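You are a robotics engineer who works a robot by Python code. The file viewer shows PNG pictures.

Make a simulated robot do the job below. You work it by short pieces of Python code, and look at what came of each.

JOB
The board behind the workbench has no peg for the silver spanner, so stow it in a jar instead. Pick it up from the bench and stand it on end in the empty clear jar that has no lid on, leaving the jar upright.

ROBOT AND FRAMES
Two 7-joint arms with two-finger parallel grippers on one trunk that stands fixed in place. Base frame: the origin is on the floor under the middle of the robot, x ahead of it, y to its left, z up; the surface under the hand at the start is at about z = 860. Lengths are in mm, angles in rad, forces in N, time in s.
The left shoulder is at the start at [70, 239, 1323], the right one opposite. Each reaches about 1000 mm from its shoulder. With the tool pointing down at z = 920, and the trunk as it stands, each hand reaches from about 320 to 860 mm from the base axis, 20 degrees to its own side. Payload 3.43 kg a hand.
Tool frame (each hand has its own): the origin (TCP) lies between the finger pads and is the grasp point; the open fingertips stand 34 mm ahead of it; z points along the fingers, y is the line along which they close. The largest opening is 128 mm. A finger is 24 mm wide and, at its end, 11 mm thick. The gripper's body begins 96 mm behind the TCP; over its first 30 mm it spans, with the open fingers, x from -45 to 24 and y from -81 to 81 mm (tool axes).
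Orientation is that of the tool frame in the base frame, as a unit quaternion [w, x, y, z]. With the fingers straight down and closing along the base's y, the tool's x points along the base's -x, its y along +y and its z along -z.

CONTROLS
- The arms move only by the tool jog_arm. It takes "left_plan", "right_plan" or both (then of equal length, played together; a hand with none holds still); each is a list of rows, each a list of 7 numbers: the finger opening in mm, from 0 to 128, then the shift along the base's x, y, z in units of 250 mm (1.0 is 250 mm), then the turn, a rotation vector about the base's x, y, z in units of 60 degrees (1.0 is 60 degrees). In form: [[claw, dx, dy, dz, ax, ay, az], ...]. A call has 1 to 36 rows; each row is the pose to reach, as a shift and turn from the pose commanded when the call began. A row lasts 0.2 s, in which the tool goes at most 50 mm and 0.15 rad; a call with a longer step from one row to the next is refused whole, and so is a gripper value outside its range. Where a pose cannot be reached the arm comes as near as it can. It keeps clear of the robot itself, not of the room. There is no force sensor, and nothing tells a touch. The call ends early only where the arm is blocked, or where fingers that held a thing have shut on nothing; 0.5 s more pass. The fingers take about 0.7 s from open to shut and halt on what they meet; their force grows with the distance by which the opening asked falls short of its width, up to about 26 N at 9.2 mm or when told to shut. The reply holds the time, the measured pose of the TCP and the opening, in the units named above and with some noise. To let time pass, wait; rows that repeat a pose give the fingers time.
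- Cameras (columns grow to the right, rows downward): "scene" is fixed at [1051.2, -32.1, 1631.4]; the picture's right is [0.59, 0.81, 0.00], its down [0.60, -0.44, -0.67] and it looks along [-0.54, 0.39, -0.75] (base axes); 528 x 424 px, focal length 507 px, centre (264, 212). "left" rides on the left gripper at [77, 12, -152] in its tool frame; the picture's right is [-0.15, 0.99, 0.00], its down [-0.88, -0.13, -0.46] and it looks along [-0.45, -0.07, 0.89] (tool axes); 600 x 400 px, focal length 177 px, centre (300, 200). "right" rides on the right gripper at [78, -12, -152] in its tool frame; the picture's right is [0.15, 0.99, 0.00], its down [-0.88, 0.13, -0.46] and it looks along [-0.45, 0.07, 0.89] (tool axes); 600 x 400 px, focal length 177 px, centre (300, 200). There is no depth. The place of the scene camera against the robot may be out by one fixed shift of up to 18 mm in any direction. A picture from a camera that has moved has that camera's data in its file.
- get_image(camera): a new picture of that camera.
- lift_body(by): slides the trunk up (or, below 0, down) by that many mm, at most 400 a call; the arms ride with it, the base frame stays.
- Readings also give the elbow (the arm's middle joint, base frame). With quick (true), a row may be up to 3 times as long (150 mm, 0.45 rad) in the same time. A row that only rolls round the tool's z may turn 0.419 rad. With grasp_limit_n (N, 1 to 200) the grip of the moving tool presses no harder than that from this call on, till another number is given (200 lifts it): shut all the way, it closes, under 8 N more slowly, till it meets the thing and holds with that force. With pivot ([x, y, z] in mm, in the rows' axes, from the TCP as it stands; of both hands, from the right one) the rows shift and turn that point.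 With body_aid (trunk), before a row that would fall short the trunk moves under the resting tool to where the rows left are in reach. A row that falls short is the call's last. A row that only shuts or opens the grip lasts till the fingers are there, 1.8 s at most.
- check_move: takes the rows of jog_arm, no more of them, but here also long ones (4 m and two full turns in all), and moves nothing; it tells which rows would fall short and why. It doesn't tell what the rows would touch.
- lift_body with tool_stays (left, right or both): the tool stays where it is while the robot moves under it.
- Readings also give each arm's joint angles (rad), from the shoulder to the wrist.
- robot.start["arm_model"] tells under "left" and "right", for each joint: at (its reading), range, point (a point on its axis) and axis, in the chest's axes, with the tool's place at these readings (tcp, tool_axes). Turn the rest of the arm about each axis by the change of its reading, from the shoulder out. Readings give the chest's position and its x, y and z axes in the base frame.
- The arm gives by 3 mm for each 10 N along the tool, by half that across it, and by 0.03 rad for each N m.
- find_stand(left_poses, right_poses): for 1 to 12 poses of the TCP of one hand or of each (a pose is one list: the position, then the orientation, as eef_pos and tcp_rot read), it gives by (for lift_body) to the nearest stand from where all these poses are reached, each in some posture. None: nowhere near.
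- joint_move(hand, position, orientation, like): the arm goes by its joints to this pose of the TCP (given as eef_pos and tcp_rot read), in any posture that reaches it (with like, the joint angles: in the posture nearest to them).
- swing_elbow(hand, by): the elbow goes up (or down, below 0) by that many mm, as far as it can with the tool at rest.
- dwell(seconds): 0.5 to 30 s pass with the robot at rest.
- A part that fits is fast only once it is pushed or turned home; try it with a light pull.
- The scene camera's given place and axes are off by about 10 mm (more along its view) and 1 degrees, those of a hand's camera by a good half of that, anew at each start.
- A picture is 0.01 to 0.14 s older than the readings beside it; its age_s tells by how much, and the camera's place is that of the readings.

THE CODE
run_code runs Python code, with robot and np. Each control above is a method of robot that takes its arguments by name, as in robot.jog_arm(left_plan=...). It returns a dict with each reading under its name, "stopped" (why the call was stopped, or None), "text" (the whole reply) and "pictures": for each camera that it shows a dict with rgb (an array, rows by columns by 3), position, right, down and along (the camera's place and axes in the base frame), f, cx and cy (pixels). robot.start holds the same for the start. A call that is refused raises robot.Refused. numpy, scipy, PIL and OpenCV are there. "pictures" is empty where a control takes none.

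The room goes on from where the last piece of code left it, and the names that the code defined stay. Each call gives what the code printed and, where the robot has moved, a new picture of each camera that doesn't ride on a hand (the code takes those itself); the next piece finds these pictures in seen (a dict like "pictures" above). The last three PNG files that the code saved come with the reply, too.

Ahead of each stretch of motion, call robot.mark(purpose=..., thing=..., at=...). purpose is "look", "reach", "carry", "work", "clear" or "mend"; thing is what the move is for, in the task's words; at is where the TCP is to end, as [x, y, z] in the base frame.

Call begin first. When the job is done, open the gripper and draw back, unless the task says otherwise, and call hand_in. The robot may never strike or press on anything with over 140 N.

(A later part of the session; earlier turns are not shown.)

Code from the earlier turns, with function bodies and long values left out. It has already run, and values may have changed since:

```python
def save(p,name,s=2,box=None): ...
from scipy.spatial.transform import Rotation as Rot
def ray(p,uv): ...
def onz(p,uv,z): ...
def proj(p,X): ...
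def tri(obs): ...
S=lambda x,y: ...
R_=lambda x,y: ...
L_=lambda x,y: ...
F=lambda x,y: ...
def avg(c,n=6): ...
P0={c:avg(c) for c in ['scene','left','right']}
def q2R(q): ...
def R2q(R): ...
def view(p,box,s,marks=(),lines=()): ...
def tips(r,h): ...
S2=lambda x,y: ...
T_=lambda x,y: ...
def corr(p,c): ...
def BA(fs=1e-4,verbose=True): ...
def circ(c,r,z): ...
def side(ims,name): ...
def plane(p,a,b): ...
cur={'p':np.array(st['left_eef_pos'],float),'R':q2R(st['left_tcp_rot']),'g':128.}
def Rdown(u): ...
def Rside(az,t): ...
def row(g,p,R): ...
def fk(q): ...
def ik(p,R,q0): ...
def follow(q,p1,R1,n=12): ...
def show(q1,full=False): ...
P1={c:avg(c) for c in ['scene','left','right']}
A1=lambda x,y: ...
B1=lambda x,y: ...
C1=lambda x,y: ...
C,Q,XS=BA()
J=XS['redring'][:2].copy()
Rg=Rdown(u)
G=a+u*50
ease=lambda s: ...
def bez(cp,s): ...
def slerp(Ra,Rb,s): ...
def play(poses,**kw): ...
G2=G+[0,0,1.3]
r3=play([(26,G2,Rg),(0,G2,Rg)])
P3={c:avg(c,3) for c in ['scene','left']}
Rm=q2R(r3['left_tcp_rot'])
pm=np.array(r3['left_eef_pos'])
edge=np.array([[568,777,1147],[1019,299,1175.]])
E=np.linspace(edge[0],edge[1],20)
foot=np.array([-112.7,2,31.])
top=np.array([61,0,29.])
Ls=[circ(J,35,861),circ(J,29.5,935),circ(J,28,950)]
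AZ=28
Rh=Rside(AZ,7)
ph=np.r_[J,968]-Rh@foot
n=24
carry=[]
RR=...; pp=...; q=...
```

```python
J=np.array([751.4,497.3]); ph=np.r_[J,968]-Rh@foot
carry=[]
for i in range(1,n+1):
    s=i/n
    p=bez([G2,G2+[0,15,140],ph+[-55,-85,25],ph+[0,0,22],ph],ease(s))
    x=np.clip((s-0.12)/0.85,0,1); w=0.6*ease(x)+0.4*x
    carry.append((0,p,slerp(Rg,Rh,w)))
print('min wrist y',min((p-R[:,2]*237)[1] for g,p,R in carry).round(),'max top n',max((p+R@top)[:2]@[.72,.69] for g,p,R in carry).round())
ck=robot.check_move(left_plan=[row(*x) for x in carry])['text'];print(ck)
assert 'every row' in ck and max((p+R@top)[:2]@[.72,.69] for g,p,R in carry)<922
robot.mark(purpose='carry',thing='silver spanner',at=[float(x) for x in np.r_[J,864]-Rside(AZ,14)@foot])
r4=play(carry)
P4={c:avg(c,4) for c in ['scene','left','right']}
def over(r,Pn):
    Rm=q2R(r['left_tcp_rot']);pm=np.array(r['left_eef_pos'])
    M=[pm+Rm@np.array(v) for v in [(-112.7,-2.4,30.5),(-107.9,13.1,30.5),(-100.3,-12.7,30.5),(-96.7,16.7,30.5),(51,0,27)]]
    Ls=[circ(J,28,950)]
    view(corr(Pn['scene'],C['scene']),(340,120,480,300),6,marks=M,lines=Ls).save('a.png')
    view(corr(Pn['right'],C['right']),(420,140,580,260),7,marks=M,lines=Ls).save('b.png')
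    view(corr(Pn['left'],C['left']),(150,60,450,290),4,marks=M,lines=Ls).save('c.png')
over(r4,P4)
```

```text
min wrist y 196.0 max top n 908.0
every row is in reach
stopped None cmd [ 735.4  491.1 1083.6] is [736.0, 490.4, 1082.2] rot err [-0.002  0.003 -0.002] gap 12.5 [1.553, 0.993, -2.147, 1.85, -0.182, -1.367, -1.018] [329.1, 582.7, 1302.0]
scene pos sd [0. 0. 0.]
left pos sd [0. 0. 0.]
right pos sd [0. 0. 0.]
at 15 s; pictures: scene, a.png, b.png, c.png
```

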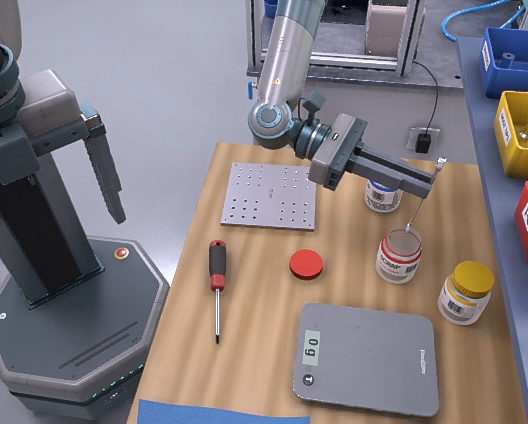

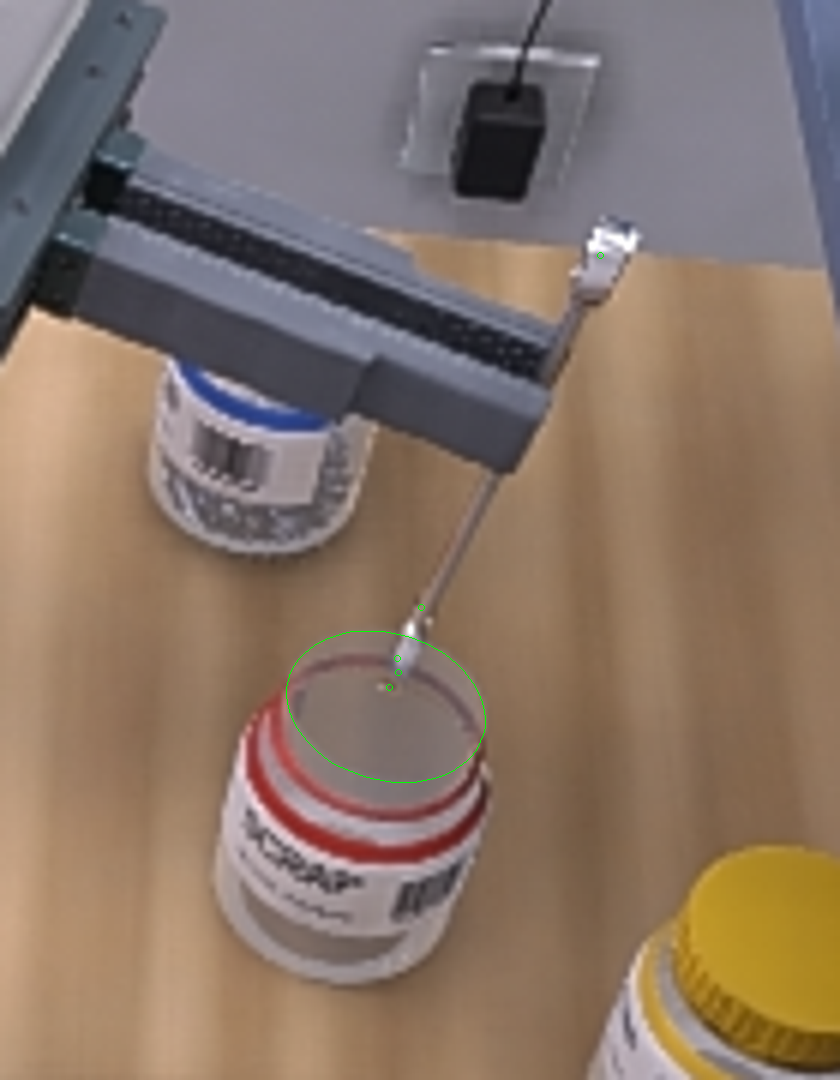

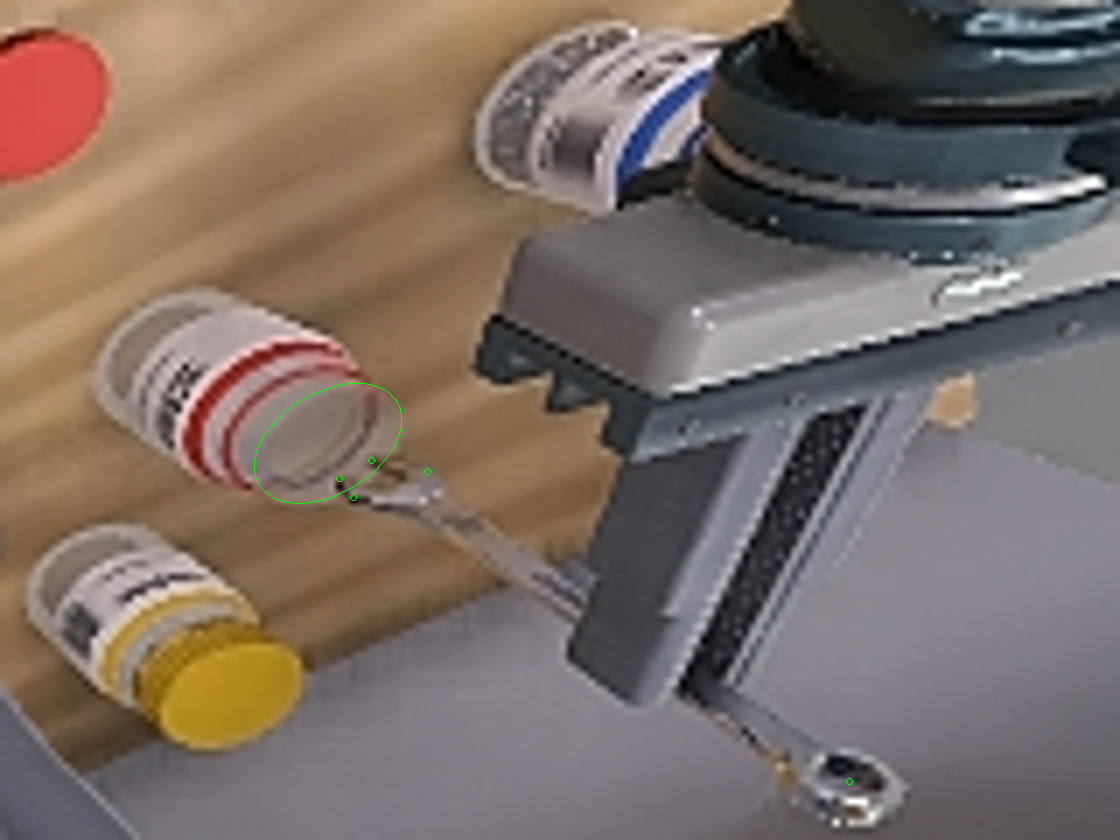

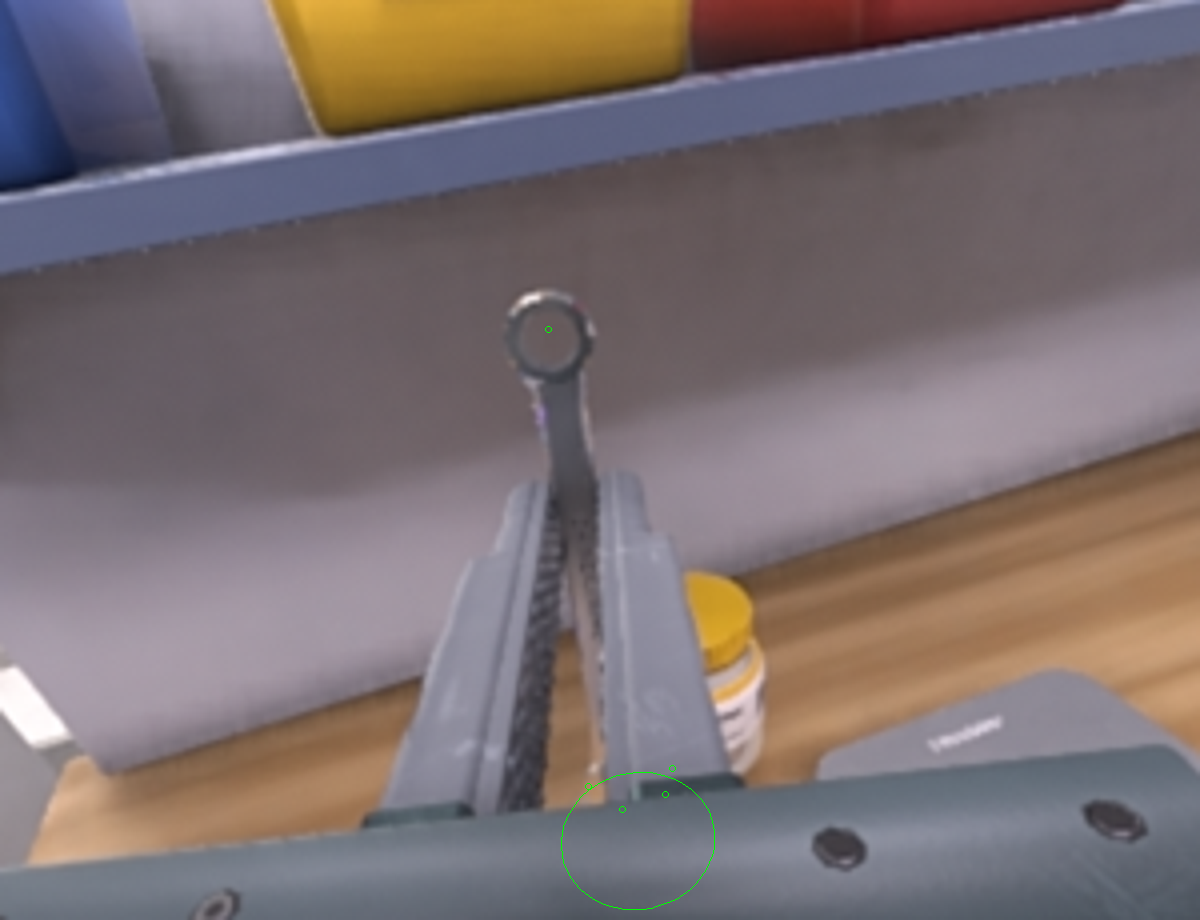

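```python
d=np.array([np.cos(np.radians(AZ)),np.sin(np.radians(AZ)),0])
n=10;ins=[]
for i in range(1,n+1):
    e=1-(1-ease(i/n))**1.3
    R=Rside(AZ,7+7*e); f=np.r_[J,968+(865-968)*e]-d*3*e
    ins.append((0,f-R@foot,R))
ck=robot.check_move(left_plan=[row(*x) for x in ins])['text'];print(ck);assert 'every row' in ck
robot.mark(purpose='carry',thing='silver spanner',at=[float(x) for x in ins[-1][1]])
r5=play(ins)
print('foot',np.array(r5['left_eef_pos'])+q2R(r5['left_tcp_rot'])@foot)
P5={c:avg(c,4) for c in ['scene','left','right']}
over(r5,P5)
```

```text
every row is in reach
stopped None cmd [745.3 496.3 981.9] is [746.0, 496.4, 982.2] rot err [ 0.003 -0.004  0.   ] gap 12.5 [1.396, 0.918, -2.124, 1.67, -0.164, -1.251, -0.935] [345.9, 562.6, 1256.0]
foot [749.86938424 496.36331623 865.3611515 ]
scene pos sd [0. 0. 0.]
left pos sd [0. 0. 0.]
right pos sd [0. 0. 0.]
at 17 s; pictures: scene, a.png, b.png, c.png
```

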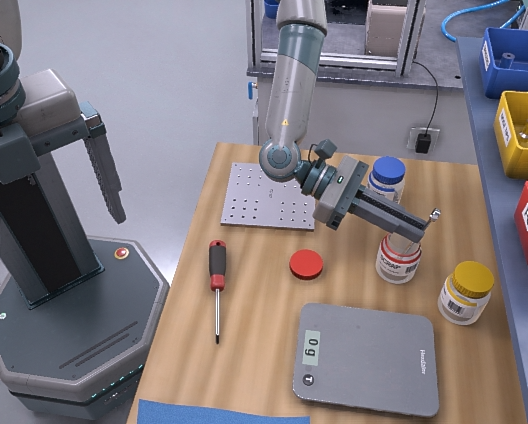

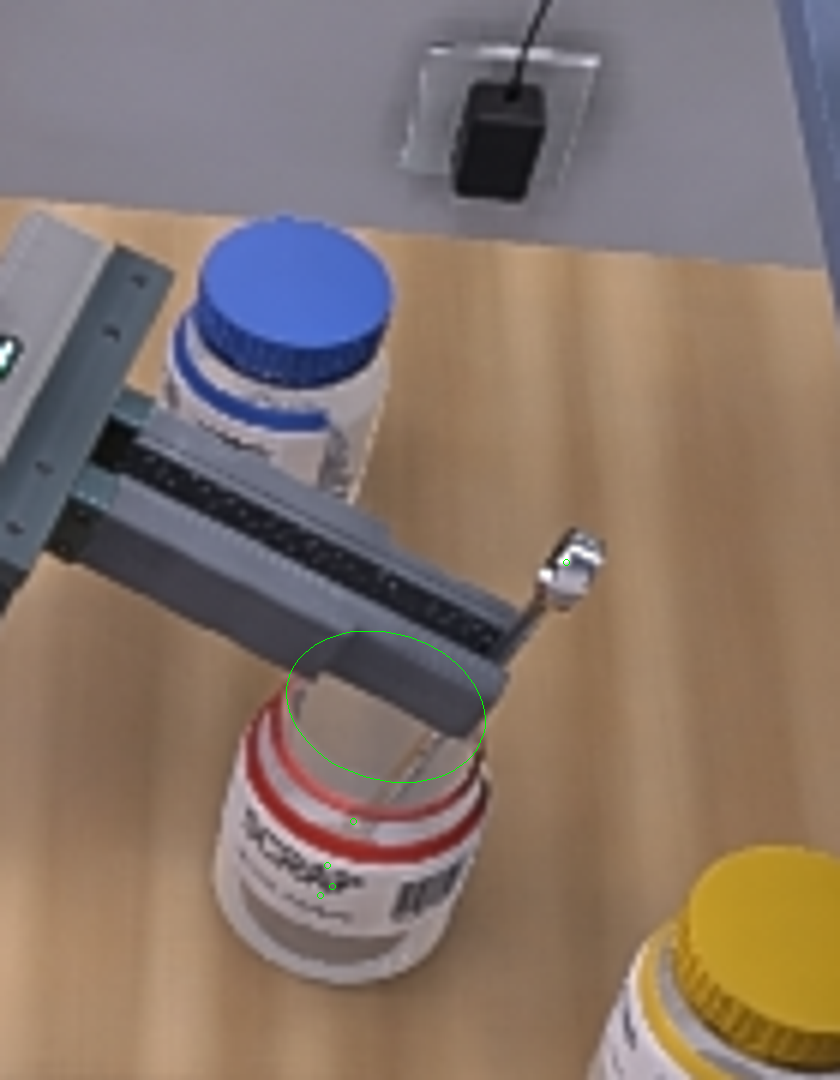

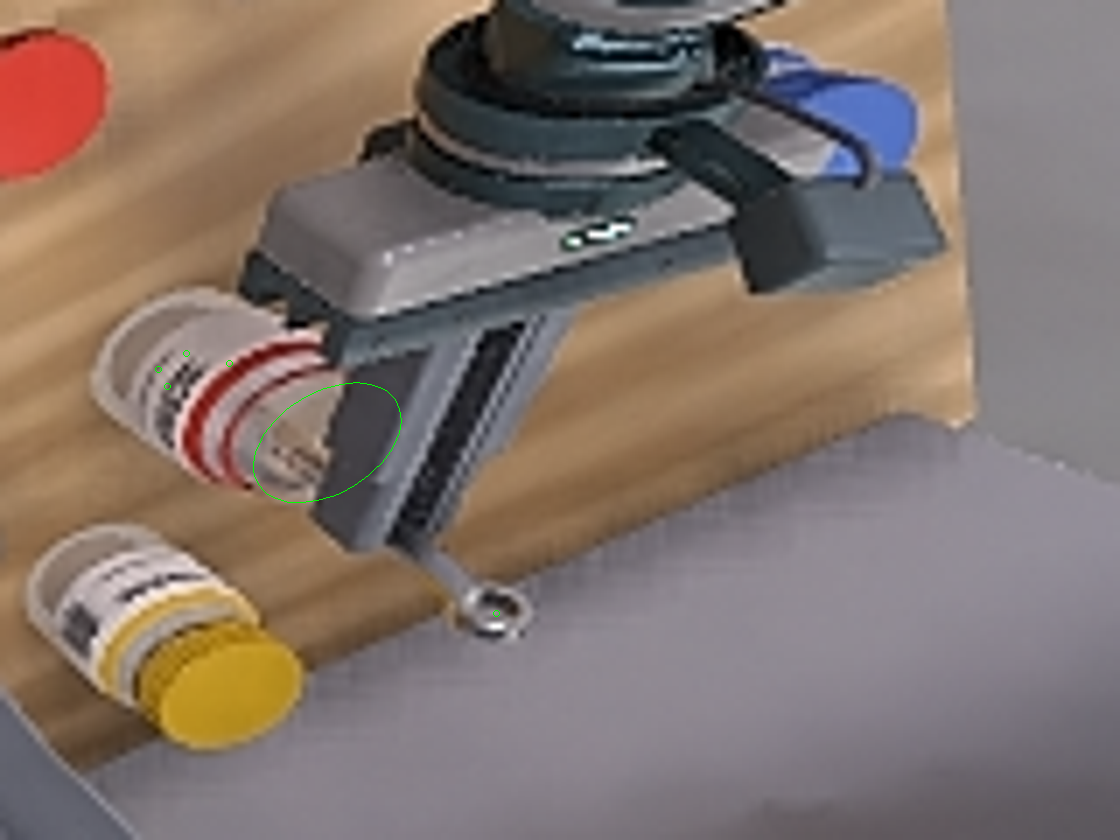

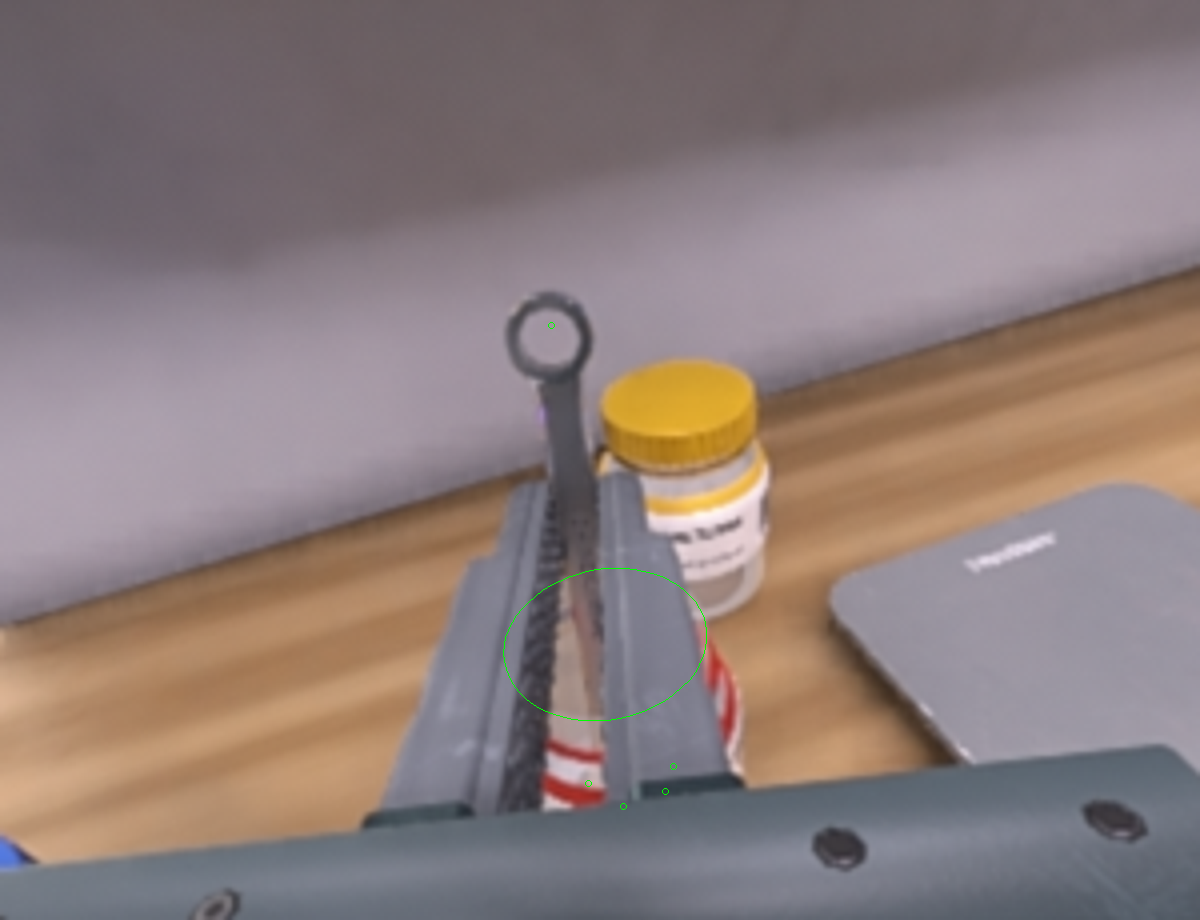

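```python
p0=cur['p'].copy();R0=cur['R'].copy();pe=p0-R0[:,2]*115+[0,0,55]
out=[(17,p0,R0),(72,p0,R0)]
n=7
for i in range(1,n+1): out.append((72,bez([p0,p0-R0[:,2]*60,pe],ease(i/n)),R0))
ck=robot.check_move(left_plan=[row(*x) for x in out])['text'];print(ck);assert 'every row' in ck
robot.mark(purpose='clear',thing='silver spanner',at=[float(x) for x in pe])
r6=play(out)
P6={c:avg(c,4) for c in ['scene','left','right']}
side([view(P0['scene'],(340,140,500,330),4),view(corr(P6['scene'],C['scene']),(340,140,500,330),4,lines=[circ(J,28,950)])],'a.png')
view(P6['right'],(420,140,580,260),7).save('b.png')
view(P6['left'],(200,120,420,290),5).save('c.png')
```

```text
every row is in reach
stopped None cmd [ 646.8  444.  1064.7] is [646.7, 444.2, 1065.2] rot err [ 0.    -0.     0.004] gap 72.4 [1.52, 1.044, -2.14, 2.143, -0.119, -1.564, -1.068] [308.4, 596.2, 1293.7]
scene pos sd [0. 0. 0.]
left pos sd [0. 0. 0.]
right pos sd [0. 0. 0.]
at 20 s; pictures: scene, a.png, b.png, c.png
```

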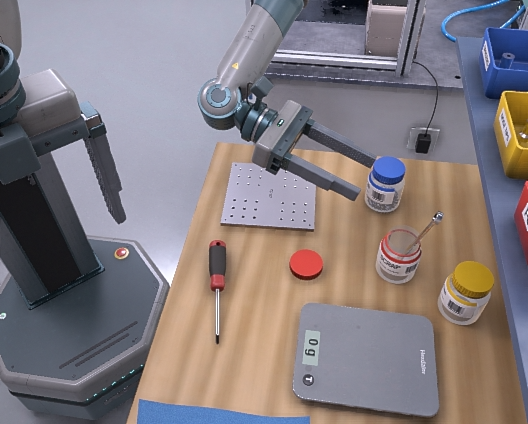

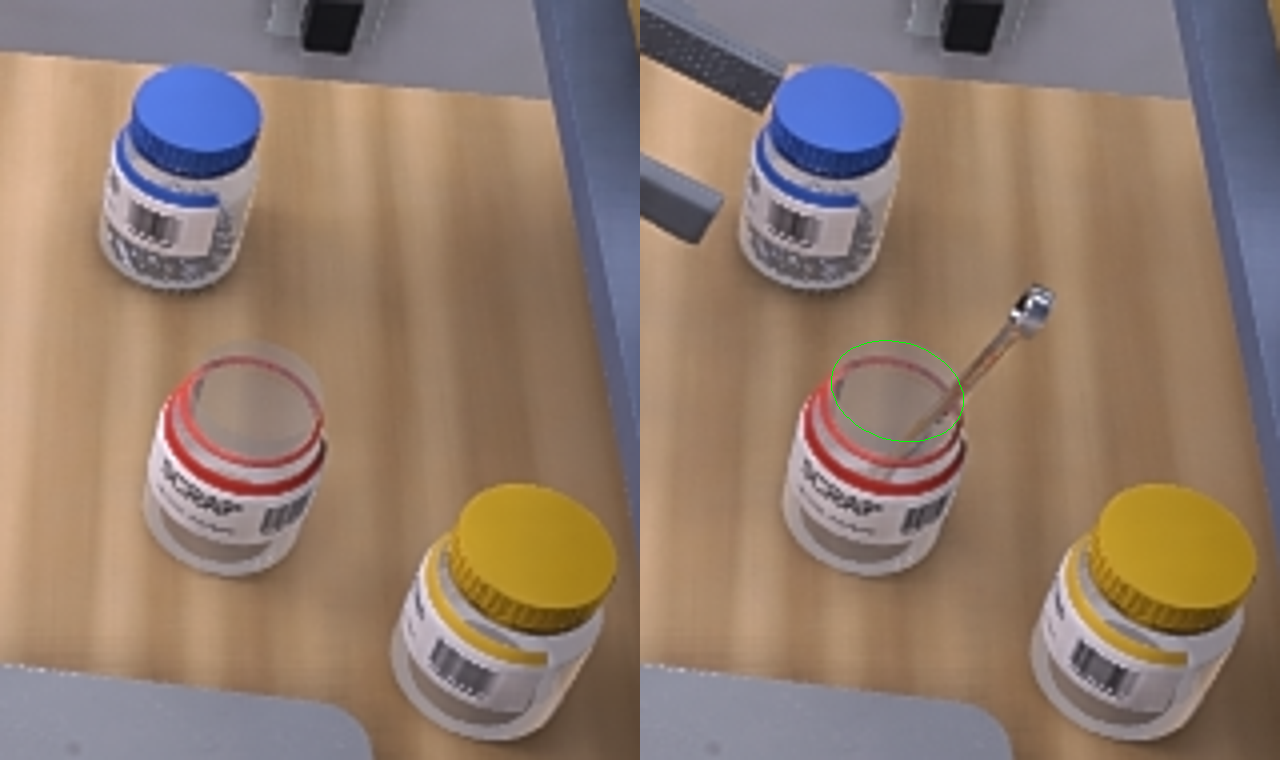

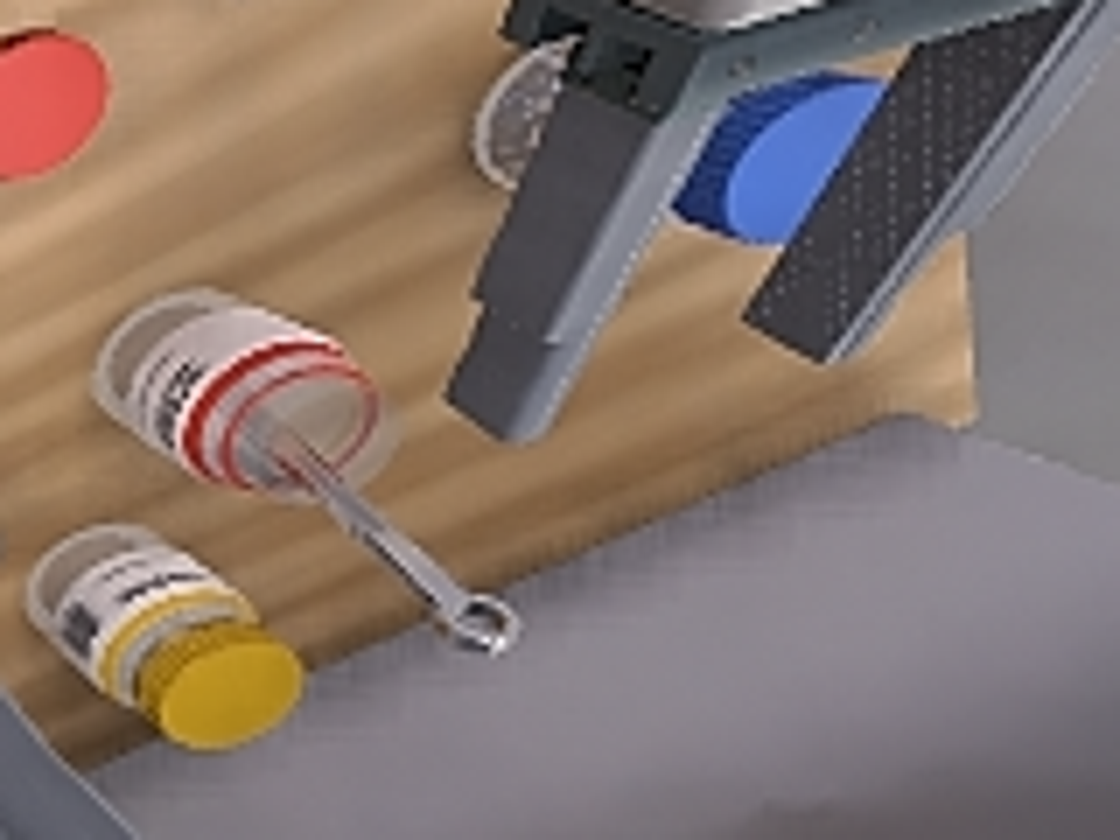

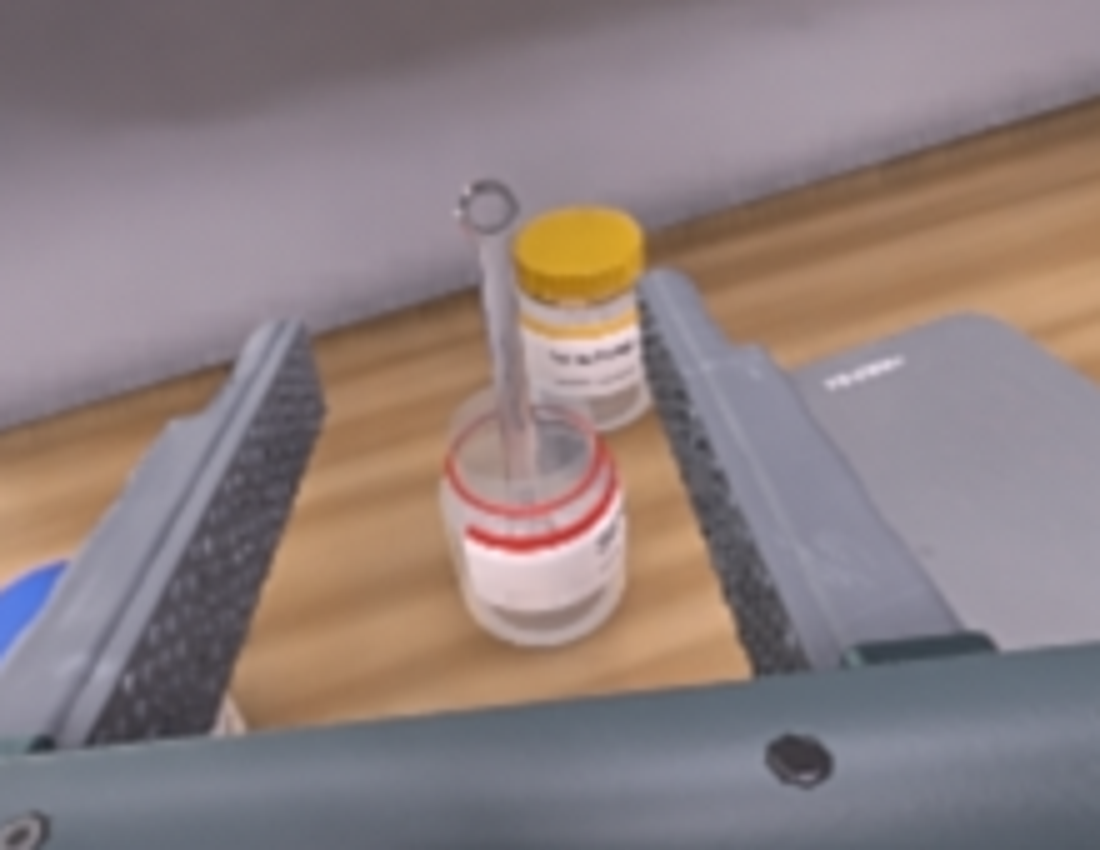

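Request:
hand_in()

```text
Handed in.
```

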